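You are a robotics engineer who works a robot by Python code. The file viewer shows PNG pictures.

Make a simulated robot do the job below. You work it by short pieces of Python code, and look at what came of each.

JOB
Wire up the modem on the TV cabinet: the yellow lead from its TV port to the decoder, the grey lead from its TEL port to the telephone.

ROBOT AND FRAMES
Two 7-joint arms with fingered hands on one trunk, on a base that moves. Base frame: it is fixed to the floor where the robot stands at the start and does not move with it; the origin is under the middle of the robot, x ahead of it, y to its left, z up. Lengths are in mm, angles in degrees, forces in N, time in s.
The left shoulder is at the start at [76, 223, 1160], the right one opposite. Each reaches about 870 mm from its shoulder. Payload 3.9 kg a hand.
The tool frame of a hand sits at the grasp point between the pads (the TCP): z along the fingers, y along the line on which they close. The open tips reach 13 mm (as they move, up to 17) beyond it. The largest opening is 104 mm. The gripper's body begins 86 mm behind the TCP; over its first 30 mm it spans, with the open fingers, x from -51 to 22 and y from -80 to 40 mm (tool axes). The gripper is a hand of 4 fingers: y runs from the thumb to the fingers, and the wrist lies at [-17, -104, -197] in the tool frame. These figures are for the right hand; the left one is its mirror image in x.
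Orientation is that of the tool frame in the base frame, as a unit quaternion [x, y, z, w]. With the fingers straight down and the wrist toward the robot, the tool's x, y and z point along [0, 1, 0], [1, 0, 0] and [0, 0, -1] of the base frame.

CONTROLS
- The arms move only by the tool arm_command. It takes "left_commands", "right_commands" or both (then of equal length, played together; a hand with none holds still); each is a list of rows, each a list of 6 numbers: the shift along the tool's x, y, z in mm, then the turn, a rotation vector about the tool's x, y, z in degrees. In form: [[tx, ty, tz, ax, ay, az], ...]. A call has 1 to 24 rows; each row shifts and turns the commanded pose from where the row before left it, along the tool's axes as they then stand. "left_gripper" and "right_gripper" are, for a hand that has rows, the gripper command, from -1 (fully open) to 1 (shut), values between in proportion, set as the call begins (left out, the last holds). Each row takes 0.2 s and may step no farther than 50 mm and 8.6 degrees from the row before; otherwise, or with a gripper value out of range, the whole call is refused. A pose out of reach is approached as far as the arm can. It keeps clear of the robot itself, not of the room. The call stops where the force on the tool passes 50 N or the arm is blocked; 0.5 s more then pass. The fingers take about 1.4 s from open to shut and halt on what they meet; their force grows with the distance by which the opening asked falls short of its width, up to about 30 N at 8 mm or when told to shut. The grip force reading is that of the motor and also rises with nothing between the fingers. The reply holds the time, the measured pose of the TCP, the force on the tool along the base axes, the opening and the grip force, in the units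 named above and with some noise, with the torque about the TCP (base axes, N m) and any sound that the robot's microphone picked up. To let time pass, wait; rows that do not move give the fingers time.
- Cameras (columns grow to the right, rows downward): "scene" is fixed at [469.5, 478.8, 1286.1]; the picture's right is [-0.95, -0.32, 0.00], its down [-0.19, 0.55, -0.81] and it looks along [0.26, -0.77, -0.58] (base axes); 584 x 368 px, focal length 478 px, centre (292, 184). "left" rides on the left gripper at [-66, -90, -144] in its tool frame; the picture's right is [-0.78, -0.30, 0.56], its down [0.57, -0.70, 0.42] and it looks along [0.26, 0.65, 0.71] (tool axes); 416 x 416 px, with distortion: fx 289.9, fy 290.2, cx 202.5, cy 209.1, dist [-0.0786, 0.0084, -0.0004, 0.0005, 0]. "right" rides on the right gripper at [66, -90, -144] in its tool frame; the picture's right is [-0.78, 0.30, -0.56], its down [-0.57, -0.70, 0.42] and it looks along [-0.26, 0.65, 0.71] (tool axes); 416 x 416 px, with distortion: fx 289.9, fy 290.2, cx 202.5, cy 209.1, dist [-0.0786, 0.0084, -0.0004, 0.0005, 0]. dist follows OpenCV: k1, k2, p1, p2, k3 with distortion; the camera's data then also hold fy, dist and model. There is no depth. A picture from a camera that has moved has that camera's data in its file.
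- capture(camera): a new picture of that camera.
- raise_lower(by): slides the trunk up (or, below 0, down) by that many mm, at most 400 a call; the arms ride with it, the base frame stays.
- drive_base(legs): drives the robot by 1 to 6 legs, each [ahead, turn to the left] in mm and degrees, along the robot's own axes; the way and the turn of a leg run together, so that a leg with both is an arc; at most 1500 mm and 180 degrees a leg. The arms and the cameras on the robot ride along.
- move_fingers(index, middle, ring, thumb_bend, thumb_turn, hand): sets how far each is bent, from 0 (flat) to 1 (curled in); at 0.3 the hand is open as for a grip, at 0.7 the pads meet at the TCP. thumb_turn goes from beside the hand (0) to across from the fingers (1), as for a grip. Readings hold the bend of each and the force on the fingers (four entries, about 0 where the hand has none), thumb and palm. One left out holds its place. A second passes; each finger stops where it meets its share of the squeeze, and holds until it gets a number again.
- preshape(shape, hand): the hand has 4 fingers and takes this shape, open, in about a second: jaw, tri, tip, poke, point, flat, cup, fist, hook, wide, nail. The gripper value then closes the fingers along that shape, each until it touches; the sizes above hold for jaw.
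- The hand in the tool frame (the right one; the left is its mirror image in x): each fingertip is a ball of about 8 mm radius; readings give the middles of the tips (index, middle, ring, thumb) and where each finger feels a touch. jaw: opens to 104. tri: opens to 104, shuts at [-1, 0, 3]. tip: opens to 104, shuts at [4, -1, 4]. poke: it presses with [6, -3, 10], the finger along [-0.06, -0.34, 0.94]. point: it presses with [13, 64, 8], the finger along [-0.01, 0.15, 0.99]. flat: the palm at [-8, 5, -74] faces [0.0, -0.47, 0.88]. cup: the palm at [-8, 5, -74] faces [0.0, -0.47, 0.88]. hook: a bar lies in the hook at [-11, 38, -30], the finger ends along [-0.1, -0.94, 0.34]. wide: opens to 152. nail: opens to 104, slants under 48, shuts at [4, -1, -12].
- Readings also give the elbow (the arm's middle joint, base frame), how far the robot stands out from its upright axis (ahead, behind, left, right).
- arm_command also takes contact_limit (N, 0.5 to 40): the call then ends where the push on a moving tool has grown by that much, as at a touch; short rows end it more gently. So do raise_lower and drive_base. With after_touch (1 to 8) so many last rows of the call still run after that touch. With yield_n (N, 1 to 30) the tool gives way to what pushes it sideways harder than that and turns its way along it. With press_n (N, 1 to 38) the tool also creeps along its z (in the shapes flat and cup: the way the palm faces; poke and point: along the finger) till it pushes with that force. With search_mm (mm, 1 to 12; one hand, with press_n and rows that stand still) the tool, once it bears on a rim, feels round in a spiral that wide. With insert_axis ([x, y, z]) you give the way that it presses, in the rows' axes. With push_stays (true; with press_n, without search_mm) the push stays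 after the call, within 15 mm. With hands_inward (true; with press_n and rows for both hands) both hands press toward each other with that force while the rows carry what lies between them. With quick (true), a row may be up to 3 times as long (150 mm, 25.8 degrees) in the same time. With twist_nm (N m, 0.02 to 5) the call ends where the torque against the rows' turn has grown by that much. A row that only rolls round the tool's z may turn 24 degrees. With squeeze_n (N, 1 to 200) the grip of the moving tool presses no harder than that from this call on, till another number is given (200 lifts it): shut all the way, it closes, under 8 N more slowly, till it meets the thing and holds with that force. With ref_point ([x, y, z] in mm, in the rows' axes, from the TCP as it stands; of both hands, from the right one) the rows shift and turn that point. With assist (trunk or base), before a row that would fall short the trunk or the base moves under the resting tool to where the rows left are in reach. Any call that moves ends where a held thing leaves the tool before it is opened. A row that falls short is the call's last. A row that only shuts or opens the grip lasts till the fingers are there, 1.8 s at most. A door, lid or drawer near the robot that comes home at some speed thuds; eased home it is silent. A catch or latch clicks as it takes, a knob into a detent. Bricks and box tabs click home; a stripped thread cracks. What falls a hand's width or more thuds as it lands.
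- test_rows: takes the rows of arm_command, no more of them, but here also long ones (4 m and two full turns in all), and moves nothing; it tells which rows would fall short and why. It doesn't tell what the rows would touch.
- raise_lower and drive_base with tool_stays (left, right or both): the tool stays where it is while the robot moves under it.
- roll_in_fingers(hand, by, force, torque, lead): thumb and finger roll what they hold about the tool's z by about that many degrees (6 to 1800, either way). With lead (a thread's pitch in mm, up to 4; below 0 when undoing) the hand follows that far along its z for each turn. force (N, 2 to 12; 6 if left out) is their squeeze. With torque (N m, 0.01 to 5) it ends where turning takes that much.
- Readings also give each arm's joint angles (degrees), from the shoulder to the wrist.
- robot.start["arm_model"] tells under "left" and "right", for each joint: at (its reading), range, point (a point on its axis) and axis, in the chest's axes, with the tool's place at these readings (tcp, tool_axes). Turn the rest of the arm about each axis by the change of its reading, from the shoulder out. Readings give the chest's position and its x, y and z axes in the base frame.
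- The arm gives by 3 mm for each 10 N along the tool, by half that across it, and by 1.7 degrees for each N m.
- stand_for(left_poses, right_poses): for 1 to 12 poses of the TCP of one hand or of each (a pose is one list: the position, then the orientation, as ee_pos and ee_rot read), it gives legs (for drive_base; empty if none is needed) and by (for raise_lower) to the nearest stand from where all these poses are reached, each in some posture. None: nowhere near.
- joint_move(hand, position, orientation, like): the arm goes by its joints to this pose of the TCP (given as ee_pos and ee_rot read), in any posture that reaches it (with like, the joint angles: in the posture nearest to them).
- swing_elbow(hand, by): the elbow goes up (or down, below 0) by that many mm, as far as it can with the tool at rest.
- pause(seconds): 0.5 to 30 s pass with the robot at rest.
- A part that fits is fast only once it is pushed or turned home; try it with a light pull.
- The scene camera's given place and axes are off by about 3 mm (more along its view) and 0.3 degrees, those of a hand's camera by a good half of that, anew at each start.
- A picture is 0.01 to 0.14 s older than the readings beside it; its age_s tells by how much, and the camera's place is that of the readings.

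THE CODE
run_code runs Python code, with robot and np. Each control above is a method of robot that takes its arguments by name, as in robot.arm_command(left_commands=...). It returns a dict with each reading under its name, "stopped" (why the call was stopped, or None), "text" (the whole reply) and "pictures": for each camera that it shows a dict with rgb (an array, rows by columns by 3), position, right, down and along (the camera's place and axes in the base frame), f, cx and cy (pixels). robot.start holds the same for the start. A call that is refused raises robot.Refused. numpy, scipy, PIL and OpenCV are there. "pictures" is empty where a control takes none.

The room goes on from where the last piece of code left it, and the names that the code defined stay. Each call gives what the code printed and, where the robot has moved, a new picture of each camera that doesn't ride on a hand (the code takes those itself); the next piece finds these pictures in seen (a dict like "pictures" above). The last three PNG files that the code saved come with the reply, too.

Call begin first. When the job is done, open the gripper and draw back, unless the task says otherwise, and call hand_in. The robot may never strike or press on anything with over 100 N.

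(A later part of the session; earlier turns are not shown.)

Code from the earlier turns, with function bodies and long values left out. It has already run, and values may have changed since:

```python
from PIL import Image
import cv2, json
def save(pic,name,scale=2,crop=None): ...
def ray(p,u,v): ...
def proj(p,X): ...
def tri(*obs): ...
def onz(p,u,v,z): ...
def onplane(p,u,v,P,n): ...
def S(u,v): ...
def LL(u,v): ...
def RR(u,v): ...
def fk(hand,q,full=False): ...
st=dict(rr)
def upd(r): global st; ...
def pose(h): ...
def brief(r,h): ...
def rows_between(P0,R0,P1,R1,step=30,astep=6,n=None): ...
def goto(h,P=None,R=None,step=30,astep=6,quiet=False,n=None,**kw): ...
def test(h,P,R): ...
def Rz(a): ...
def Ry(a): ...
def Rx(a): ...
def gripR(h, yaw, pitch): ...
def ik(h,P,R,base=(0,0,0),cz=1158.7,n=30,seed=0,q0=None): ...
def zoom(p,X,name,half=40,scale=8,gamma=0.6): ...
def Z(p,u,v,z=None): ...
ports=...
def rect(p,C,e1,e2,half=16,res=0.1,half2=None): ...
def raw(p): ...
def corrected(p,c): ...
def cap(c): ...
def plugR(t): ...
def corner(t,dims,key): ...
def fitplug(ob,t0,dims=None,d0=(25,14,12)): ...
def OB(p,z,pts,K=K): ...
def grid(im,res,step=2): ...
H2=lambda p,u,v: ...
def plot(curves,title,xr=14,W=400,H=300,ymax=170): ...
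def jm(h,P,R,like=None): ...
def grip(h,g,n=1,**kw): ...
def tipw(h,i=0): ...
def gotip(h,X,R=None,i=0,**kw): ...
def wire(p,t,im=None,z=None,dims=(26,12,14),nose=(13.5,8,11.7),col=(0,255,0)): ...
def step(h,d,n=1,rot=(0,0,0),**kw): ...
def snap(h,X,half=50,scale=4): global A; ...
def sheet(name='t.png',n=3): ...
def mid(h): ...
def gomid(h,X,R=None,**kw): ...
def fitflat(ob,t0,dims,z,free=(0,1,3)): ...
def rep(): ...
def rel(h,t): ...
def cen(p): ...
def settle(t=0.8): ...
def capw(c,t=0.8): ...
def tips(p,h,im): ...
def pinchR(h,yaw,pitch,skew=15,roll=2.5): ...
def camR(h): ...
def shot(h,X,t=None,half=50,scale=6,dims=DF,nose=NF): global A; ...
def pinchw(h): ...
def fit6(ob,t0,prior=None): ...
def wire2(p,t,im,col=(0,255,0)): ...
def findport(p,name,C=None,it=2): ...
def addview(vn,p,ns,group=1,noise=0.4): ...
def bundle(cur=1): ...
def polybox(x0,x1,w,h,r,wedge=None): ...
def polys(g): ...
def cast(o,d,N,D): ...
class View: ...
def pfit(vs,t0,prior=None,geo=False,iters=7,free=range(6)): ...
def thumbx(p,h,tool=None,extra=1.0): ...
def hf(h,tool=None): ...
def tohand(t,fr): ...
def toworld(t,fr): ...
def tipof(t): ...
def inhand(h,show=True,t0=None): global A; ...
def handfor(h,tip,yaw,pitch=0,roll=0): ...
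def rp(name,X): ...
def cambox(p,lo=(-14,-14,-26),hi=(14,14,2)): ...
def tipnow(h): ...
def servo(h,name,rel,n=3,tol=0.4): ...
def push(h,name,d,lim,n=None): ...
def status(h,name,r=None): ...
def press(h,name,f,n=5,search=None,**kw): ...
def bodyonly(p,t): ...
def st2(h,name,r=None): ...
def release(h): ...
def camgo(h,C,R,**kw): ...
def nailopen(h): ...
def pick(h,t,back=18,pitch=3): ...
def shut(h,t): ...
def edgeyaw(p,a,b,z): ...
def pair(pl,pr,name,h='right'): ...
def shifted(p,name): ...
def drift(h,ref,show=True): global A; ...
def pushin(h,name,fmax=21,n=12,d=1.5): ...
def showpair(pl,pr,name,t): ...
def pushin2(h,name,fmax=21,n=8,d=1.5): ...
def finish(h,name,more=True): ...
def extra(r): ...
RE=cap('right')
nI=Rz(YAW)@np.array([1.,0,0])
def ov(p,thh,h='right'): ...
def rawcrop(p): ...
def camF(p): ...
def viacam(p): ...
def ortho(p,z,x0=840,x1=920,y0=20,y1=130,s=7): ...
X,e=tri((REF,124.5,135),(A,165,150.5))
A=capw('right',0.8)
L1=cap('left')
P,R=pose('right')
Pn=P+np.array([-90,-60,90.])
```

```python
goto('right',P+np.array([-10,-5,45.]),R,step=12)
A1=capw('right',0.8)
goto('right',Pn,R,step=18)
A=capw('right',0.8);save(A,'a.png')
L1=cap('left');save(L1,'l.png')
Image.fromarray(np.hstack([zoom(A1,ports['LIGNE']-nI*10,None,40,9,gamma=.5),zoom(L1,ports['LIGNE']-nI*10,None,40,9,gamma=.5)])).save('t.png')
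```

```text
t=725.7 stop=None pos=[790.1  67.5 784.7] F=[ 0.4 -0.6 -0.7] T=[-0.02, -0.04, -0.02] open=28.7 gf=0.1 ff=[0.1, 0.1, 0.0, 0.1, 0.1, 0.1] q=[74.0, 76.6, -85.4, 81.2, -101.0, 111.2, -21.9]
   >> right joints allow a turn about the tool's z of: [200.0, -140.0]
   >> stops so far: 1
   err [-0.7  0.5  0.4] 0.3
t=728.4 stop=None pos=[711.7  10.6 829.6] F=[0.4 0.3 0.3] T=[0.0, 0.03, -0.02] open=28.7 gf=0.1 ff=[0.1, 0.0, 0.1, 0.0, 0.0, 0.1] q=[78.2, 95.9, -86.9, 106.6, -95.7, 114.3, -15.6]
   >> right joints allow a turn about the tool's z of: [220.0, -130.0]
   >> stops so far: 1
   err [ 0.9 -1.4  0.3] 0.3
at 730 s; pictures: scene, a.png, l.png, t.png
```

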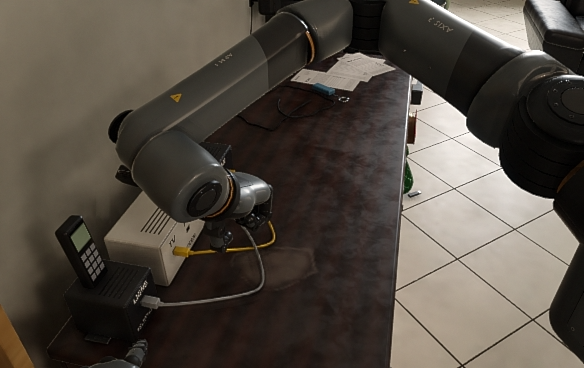

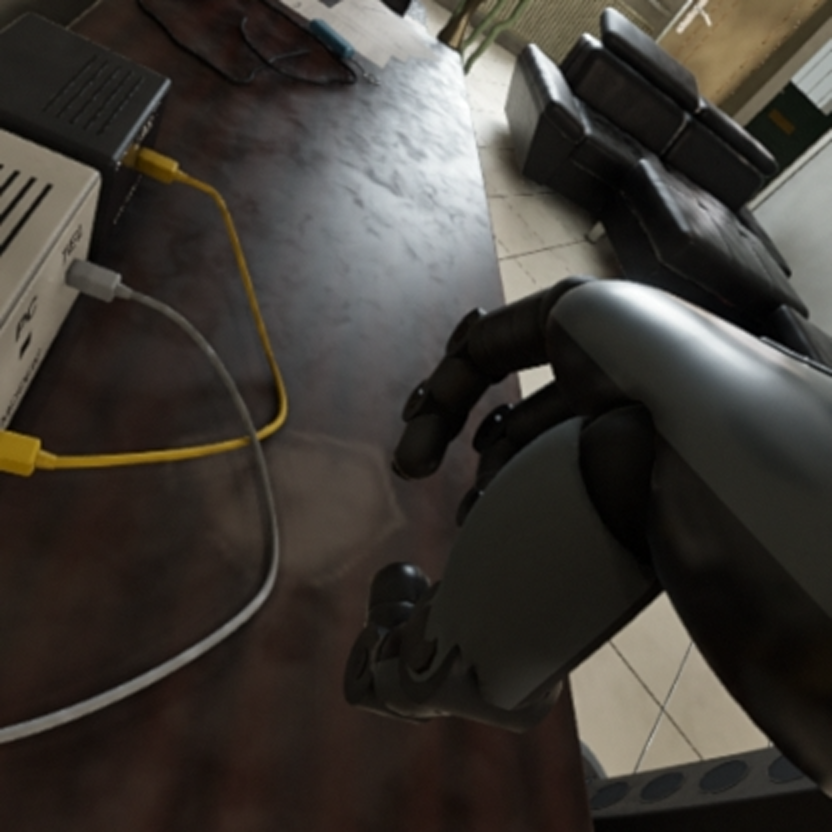

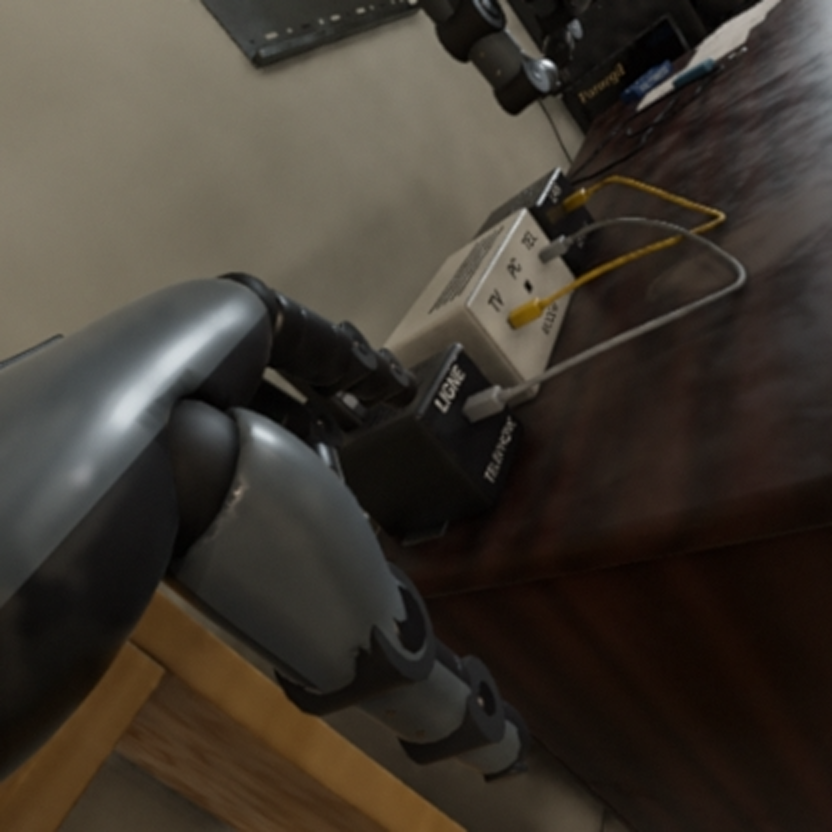

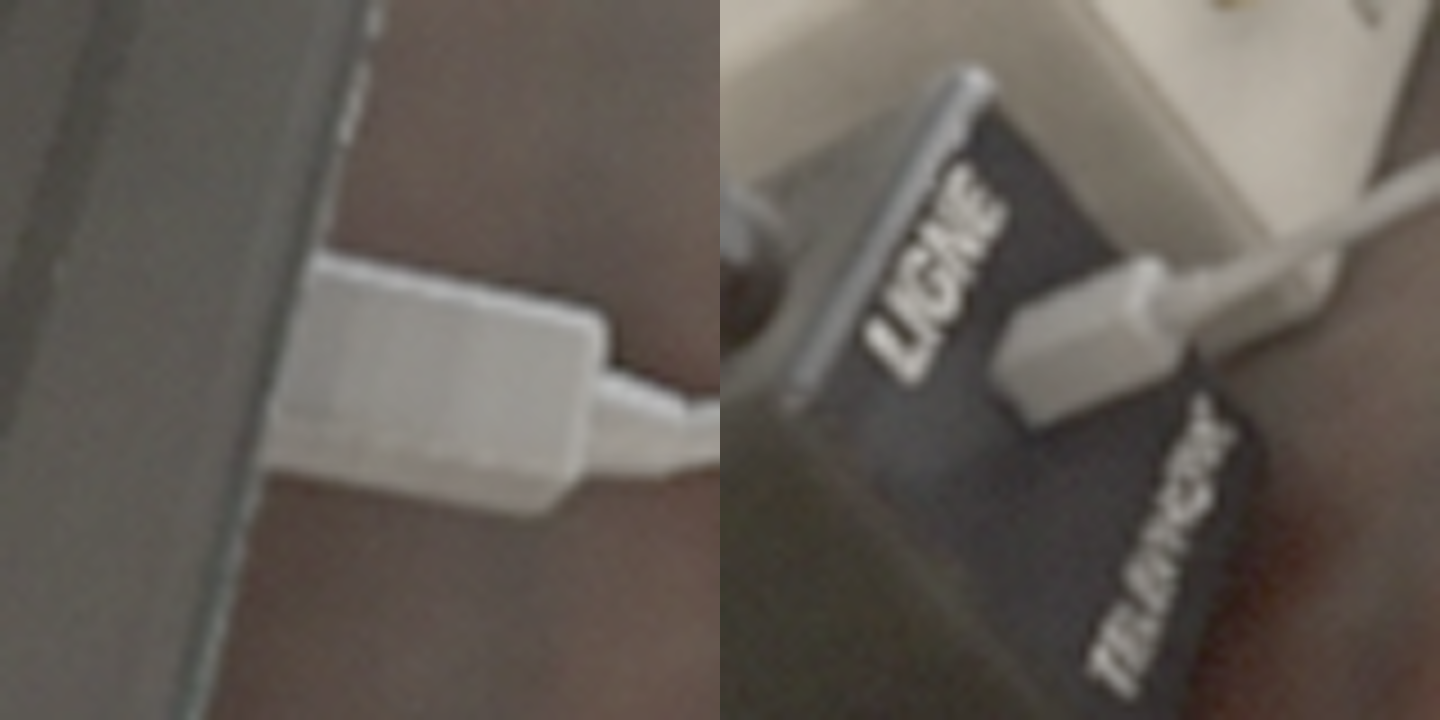

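```python
row1=np.hstack([zoom(A,ports['LAN']-nI*12,None,25,10,gamma=.5),zoom(A,ports['TEL']-nI*12,None,25,10,gamma=.5),zoom(A1,ports['LAN']-nI*12,None,25,10,gamma=.5)])
row2=np.hstack([zoom(L1,ports['LAN']-nI*12,None,25,10,gamma=.5),zoom(L1,ports['TV']-nI*12,None,25,10,gamma=.5),zoom(A1,ports['TV']-nI*12,None,25,10,gamma=.5)])
Image.fromarray(np.vstack([row1,row2])).save('t.png')
PL,RL=pose('left');PR,RR=pose('right')
print(test('left',PL+np.array([-100,30,110.]),RL))
print(test('right',PR+np.array([-30,-90,40.]),RR))
```

```text
every row is in reach
left fingertips at the last pose, as now bent (base frame): [[656.0, 230.0, 902.0], [634.0, 307.0, 915.0], [645.0, 323.0, 920.0], [610.0, 323.0, 846.0]]
every row is in reach
right fingertips at the last pose, as now bent (base frame): [[685.0, -99.0, 883.0], [667.0, -68.0, 912.0], [649.0, -60.0, 918.0], [684.0, -54.0, 879.0]]
at 732 s; pictures: scene, t.png
```

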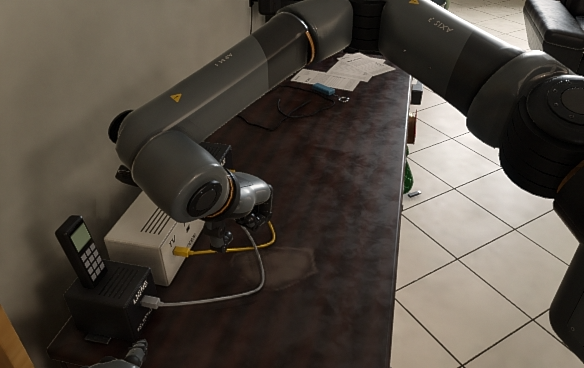

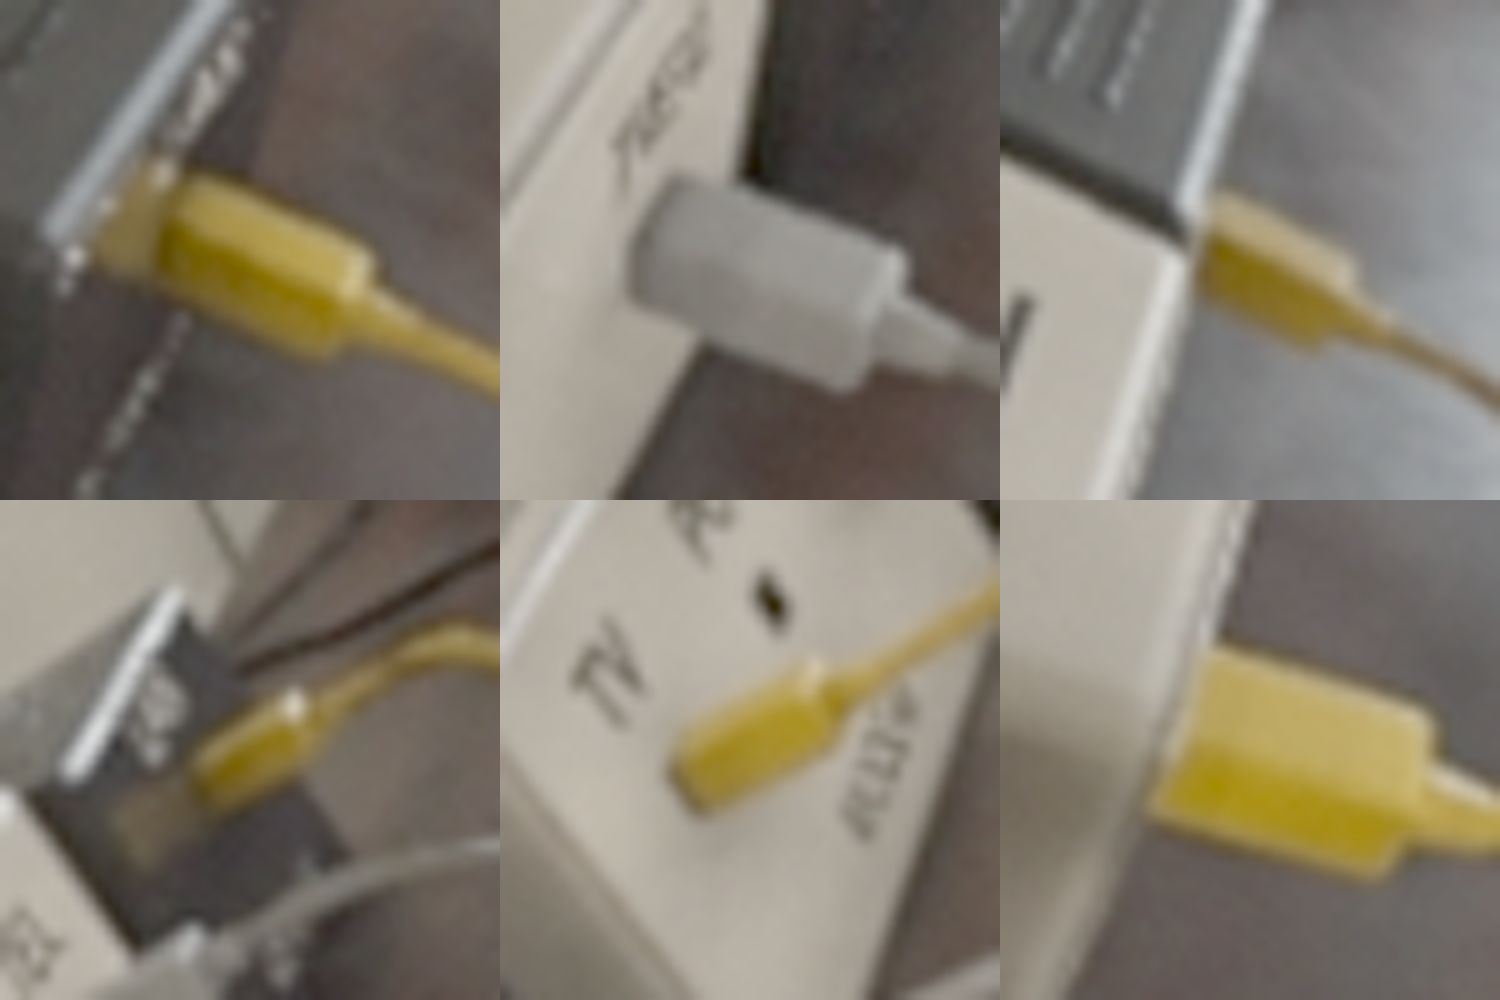

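```python
goto('right',PR+np.array([-30,-90,40.]),RR,step=18)
grip('right',-1,6)
goto('left',PL+np.array([-70,10,70.]),RL,step=18)
grip('left',-1,4)
settle(2)
A=cap('right');L1=cap('left');S=cap('scene')
save(A,'a.png');save(L1,'l.png')
s0=np.asarray(robot.start['pictures']['scene']['rgb']);s1=np.asarray(S['rgb'])
im=np.vstack([s0,s1]);im=(255*(im/255.)**.7).astype(np.uint8)
Image.fromarray(cv2.resize(im,None,fx=2,fy=2,interpolation=cv2.INTER_CUBIC)).save('t.png')
print(pose('right')[0],pose('left')[0],st['right_opening'],st['left_opening'],st['right_force'],st['left_force'])
```

```text
t=735.8 stop=None pos=[680.7 -78.1 869.9] F=[-0.1  0.1  0.4] T=[0.01, 0.01, -0.01] open=28.6 gf=0.2 ff=[0.1, 0.0, 0.1, 0.1, 0.1, 0.1] q=[77.7, 117.6, -84.6, 119.0, -97.7, 114.2, -25.9]
   >> right joints allow a turn about the tool's z of: [170.0, -70.0]
   >> stops so far: 1
   err [-1.6  1.   1.6] 0.2
t=743.8 stop=None pos=[668.4 260.3 836.7] F=[-0.1  0.2 -0.3] T=[0.0, 0.0, 0.01] open=96.9 gf=0.0 ff=[0.0, 0.0, 0.0, 0.0, 0.1, 0.1] q=[52.8, 18.4, -45.0, 93.9, 87.6, -52.9, -34.4]
   >> left joints allow a turn about the tool's z of: [140.0, -120.0]
   >> stops so far: 1
   err [ 0.4 -0.4  1.6] 0.1
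[680.9 -77.8 869.7] [668.5 260.1 836.6] 95.6 96.9 [-0.7, -0.3, 0.5] [-0.2, -0.4, 0.7]
at 747 s; pictures: scene, a.png, l.png, t.png
```

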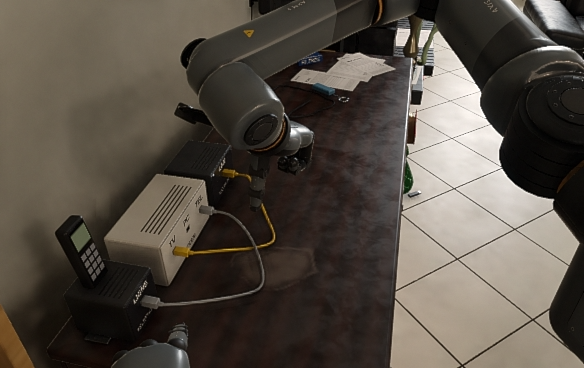

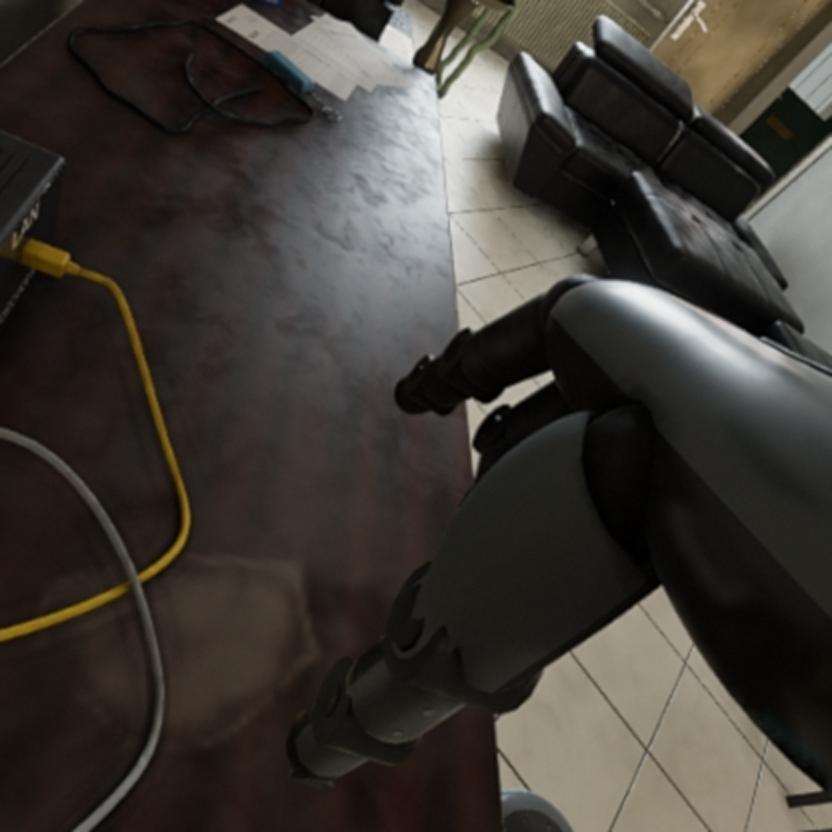

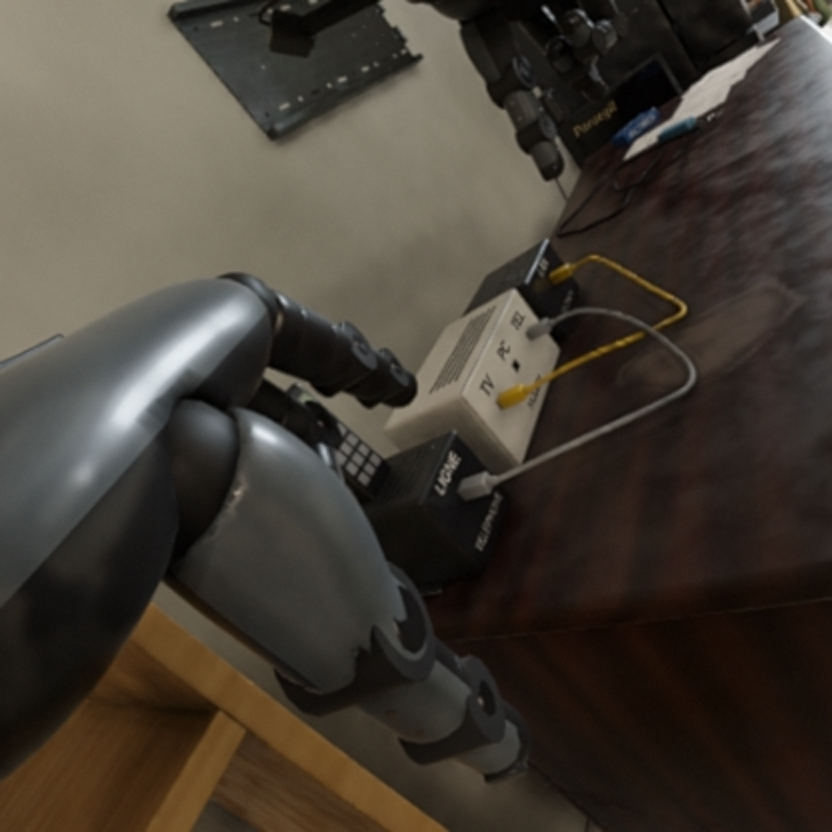

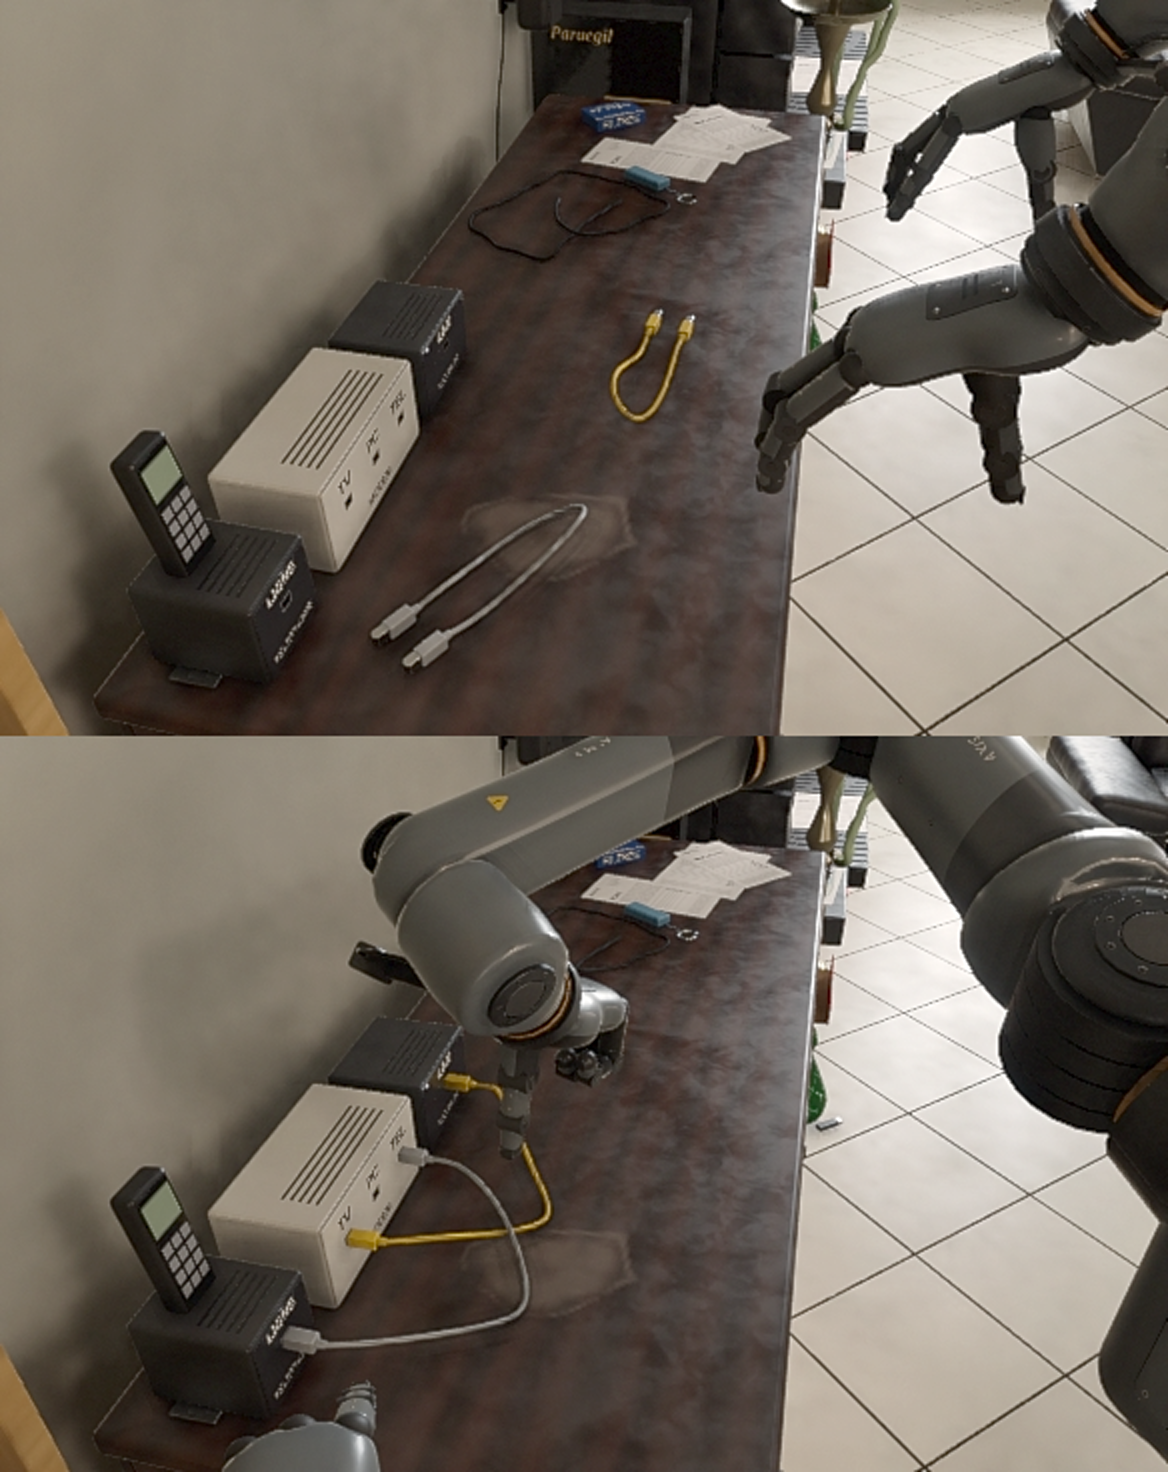

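```python
found=[]
def scan(n,v,d=0):
    if isinstance(v,dict):
        if 'rgb' in v and 'position' in v: found.append((n,v))
        elif d<2:
            for k,x in v.items(): scan(f'{n}.{k}',x,d+1)
    elif isinstance(v,(list,tuple)) and d<2 and len(v)<50:
        for i,x in enumerate(v): scan(f'{n}[{i}]',x,d+1)
for n,v in list(globals().items()):
    if n not in('found',) and not n.startswith('__'): scan(n,v)
scan('start',robot.start['pictures'])
o,d=ray(S,414,193);Xf=o+d*(8-o[2])/d[2];print('floor thing',Xf)
seenid=set();tiles=[];names=[]
for n,p in found:
    if id(p['rgb']) in seenid: continue
    seenid.add(id(p['rgb']))
    C,Rc=camF(p);q=Rc.T@(Xf-C)
    if q[2]<=0 or abs(q[0]/q[2])>.75 or abs(q[1]/q[2])>.75: continue
    u,v=proj(p,Xf);H,W=np.asarray(p['rgb']).shape[:2]
    if 5<u<W-5 and 5<v<H-5:
        t=zoom(p,Xf,None,25,5,gamma=.7).copy();cv2.putText(t,n[:18],(4,18),0,.55,(255,255,0),2);tiles.append(t);names.append(n)
print(names)
tiles=tiles[:30]
while len(tiles)%6: tiles.append(np.zeros_like(tiles[0]))
Image.fromarray(np.vstack([np.hstack(tiles[i:i+6]) for i in range(0,len(tiles),6)])).save('t.png')
```

```text
floor thing [  507.5 -1339.3     8. ]
['seen.scene', 'sc', 'S', 'views.C4', 'views.C5', 'views.V0', 'views.V1', 'views.V2', 'views.V3', 'views.V4', 'views.V5', 'p', 'A', 'A1', 'S1', 'N1', 'S2', 'N2', 'S3', 'pr', 'RC', 'RC2', 'RD', 'S4', 'VQ[0]', 'VQ[1]', 'RE', 'REs', 'REF', 'S5', 'PH1', 'S6', 'pc']
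at 747 s; pictures: t.png
```

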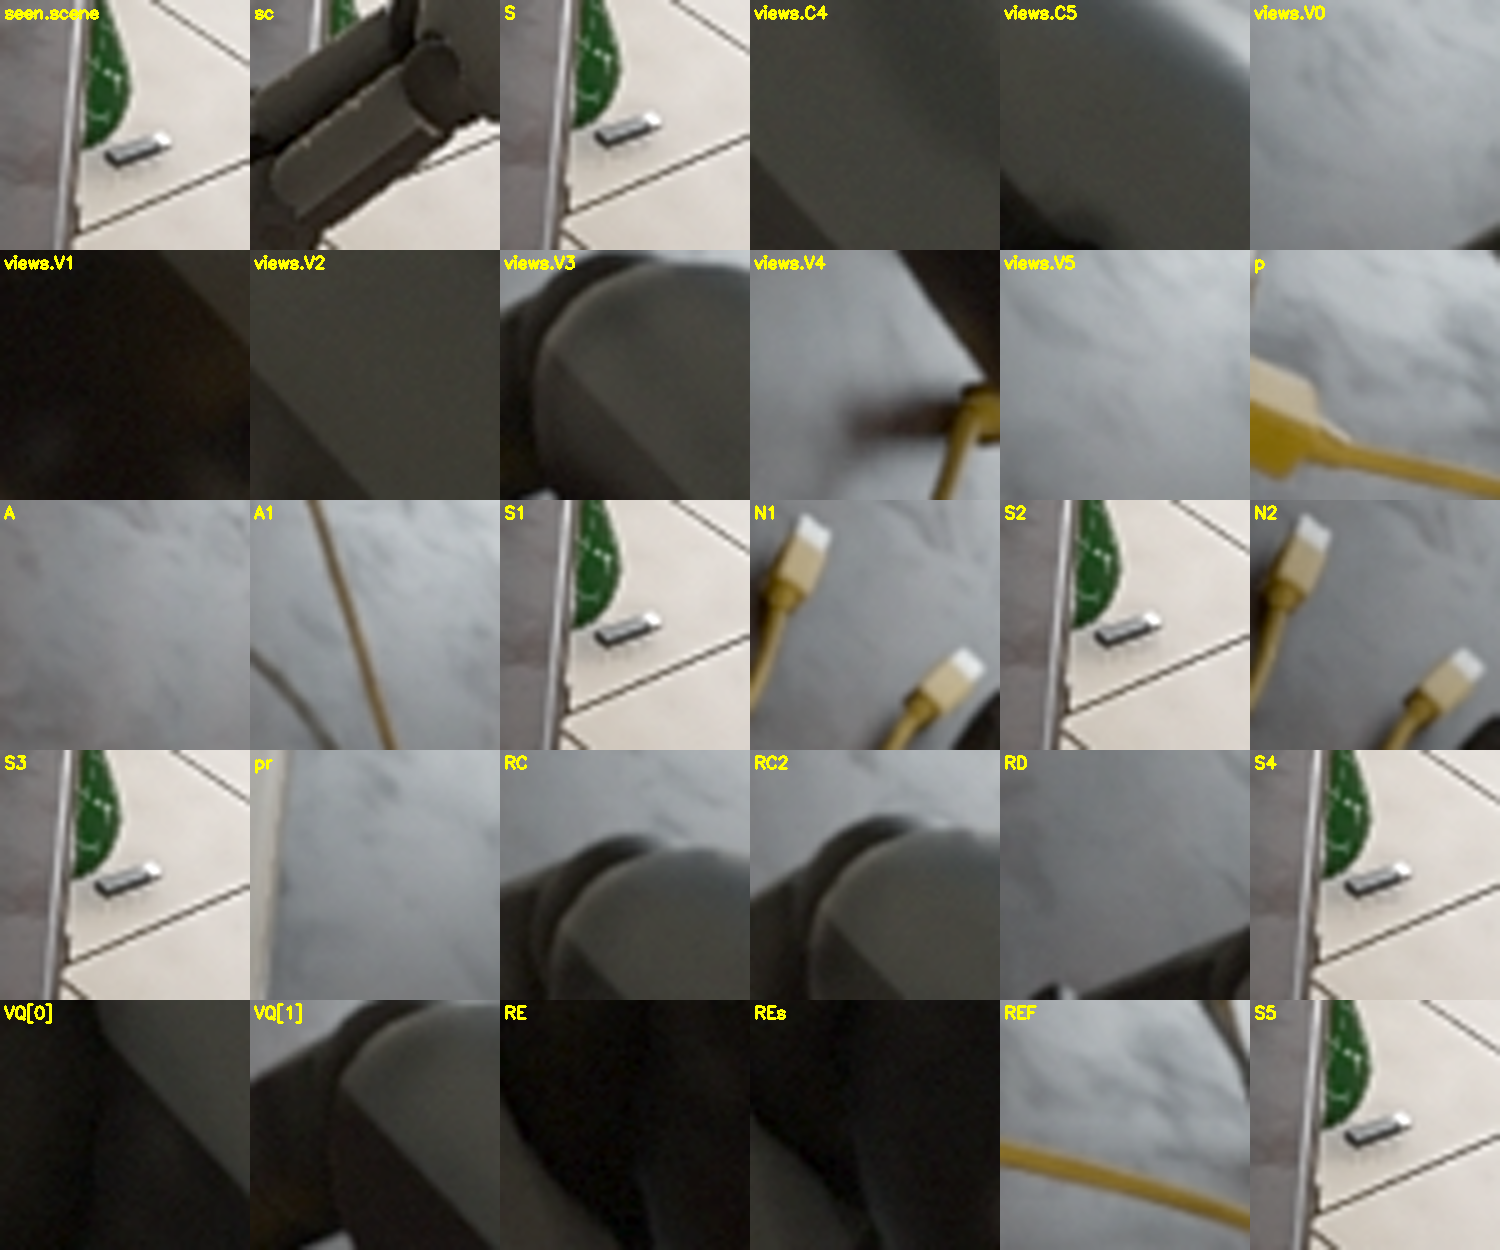

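Request:
hand_in()

```text
Handed in.
```

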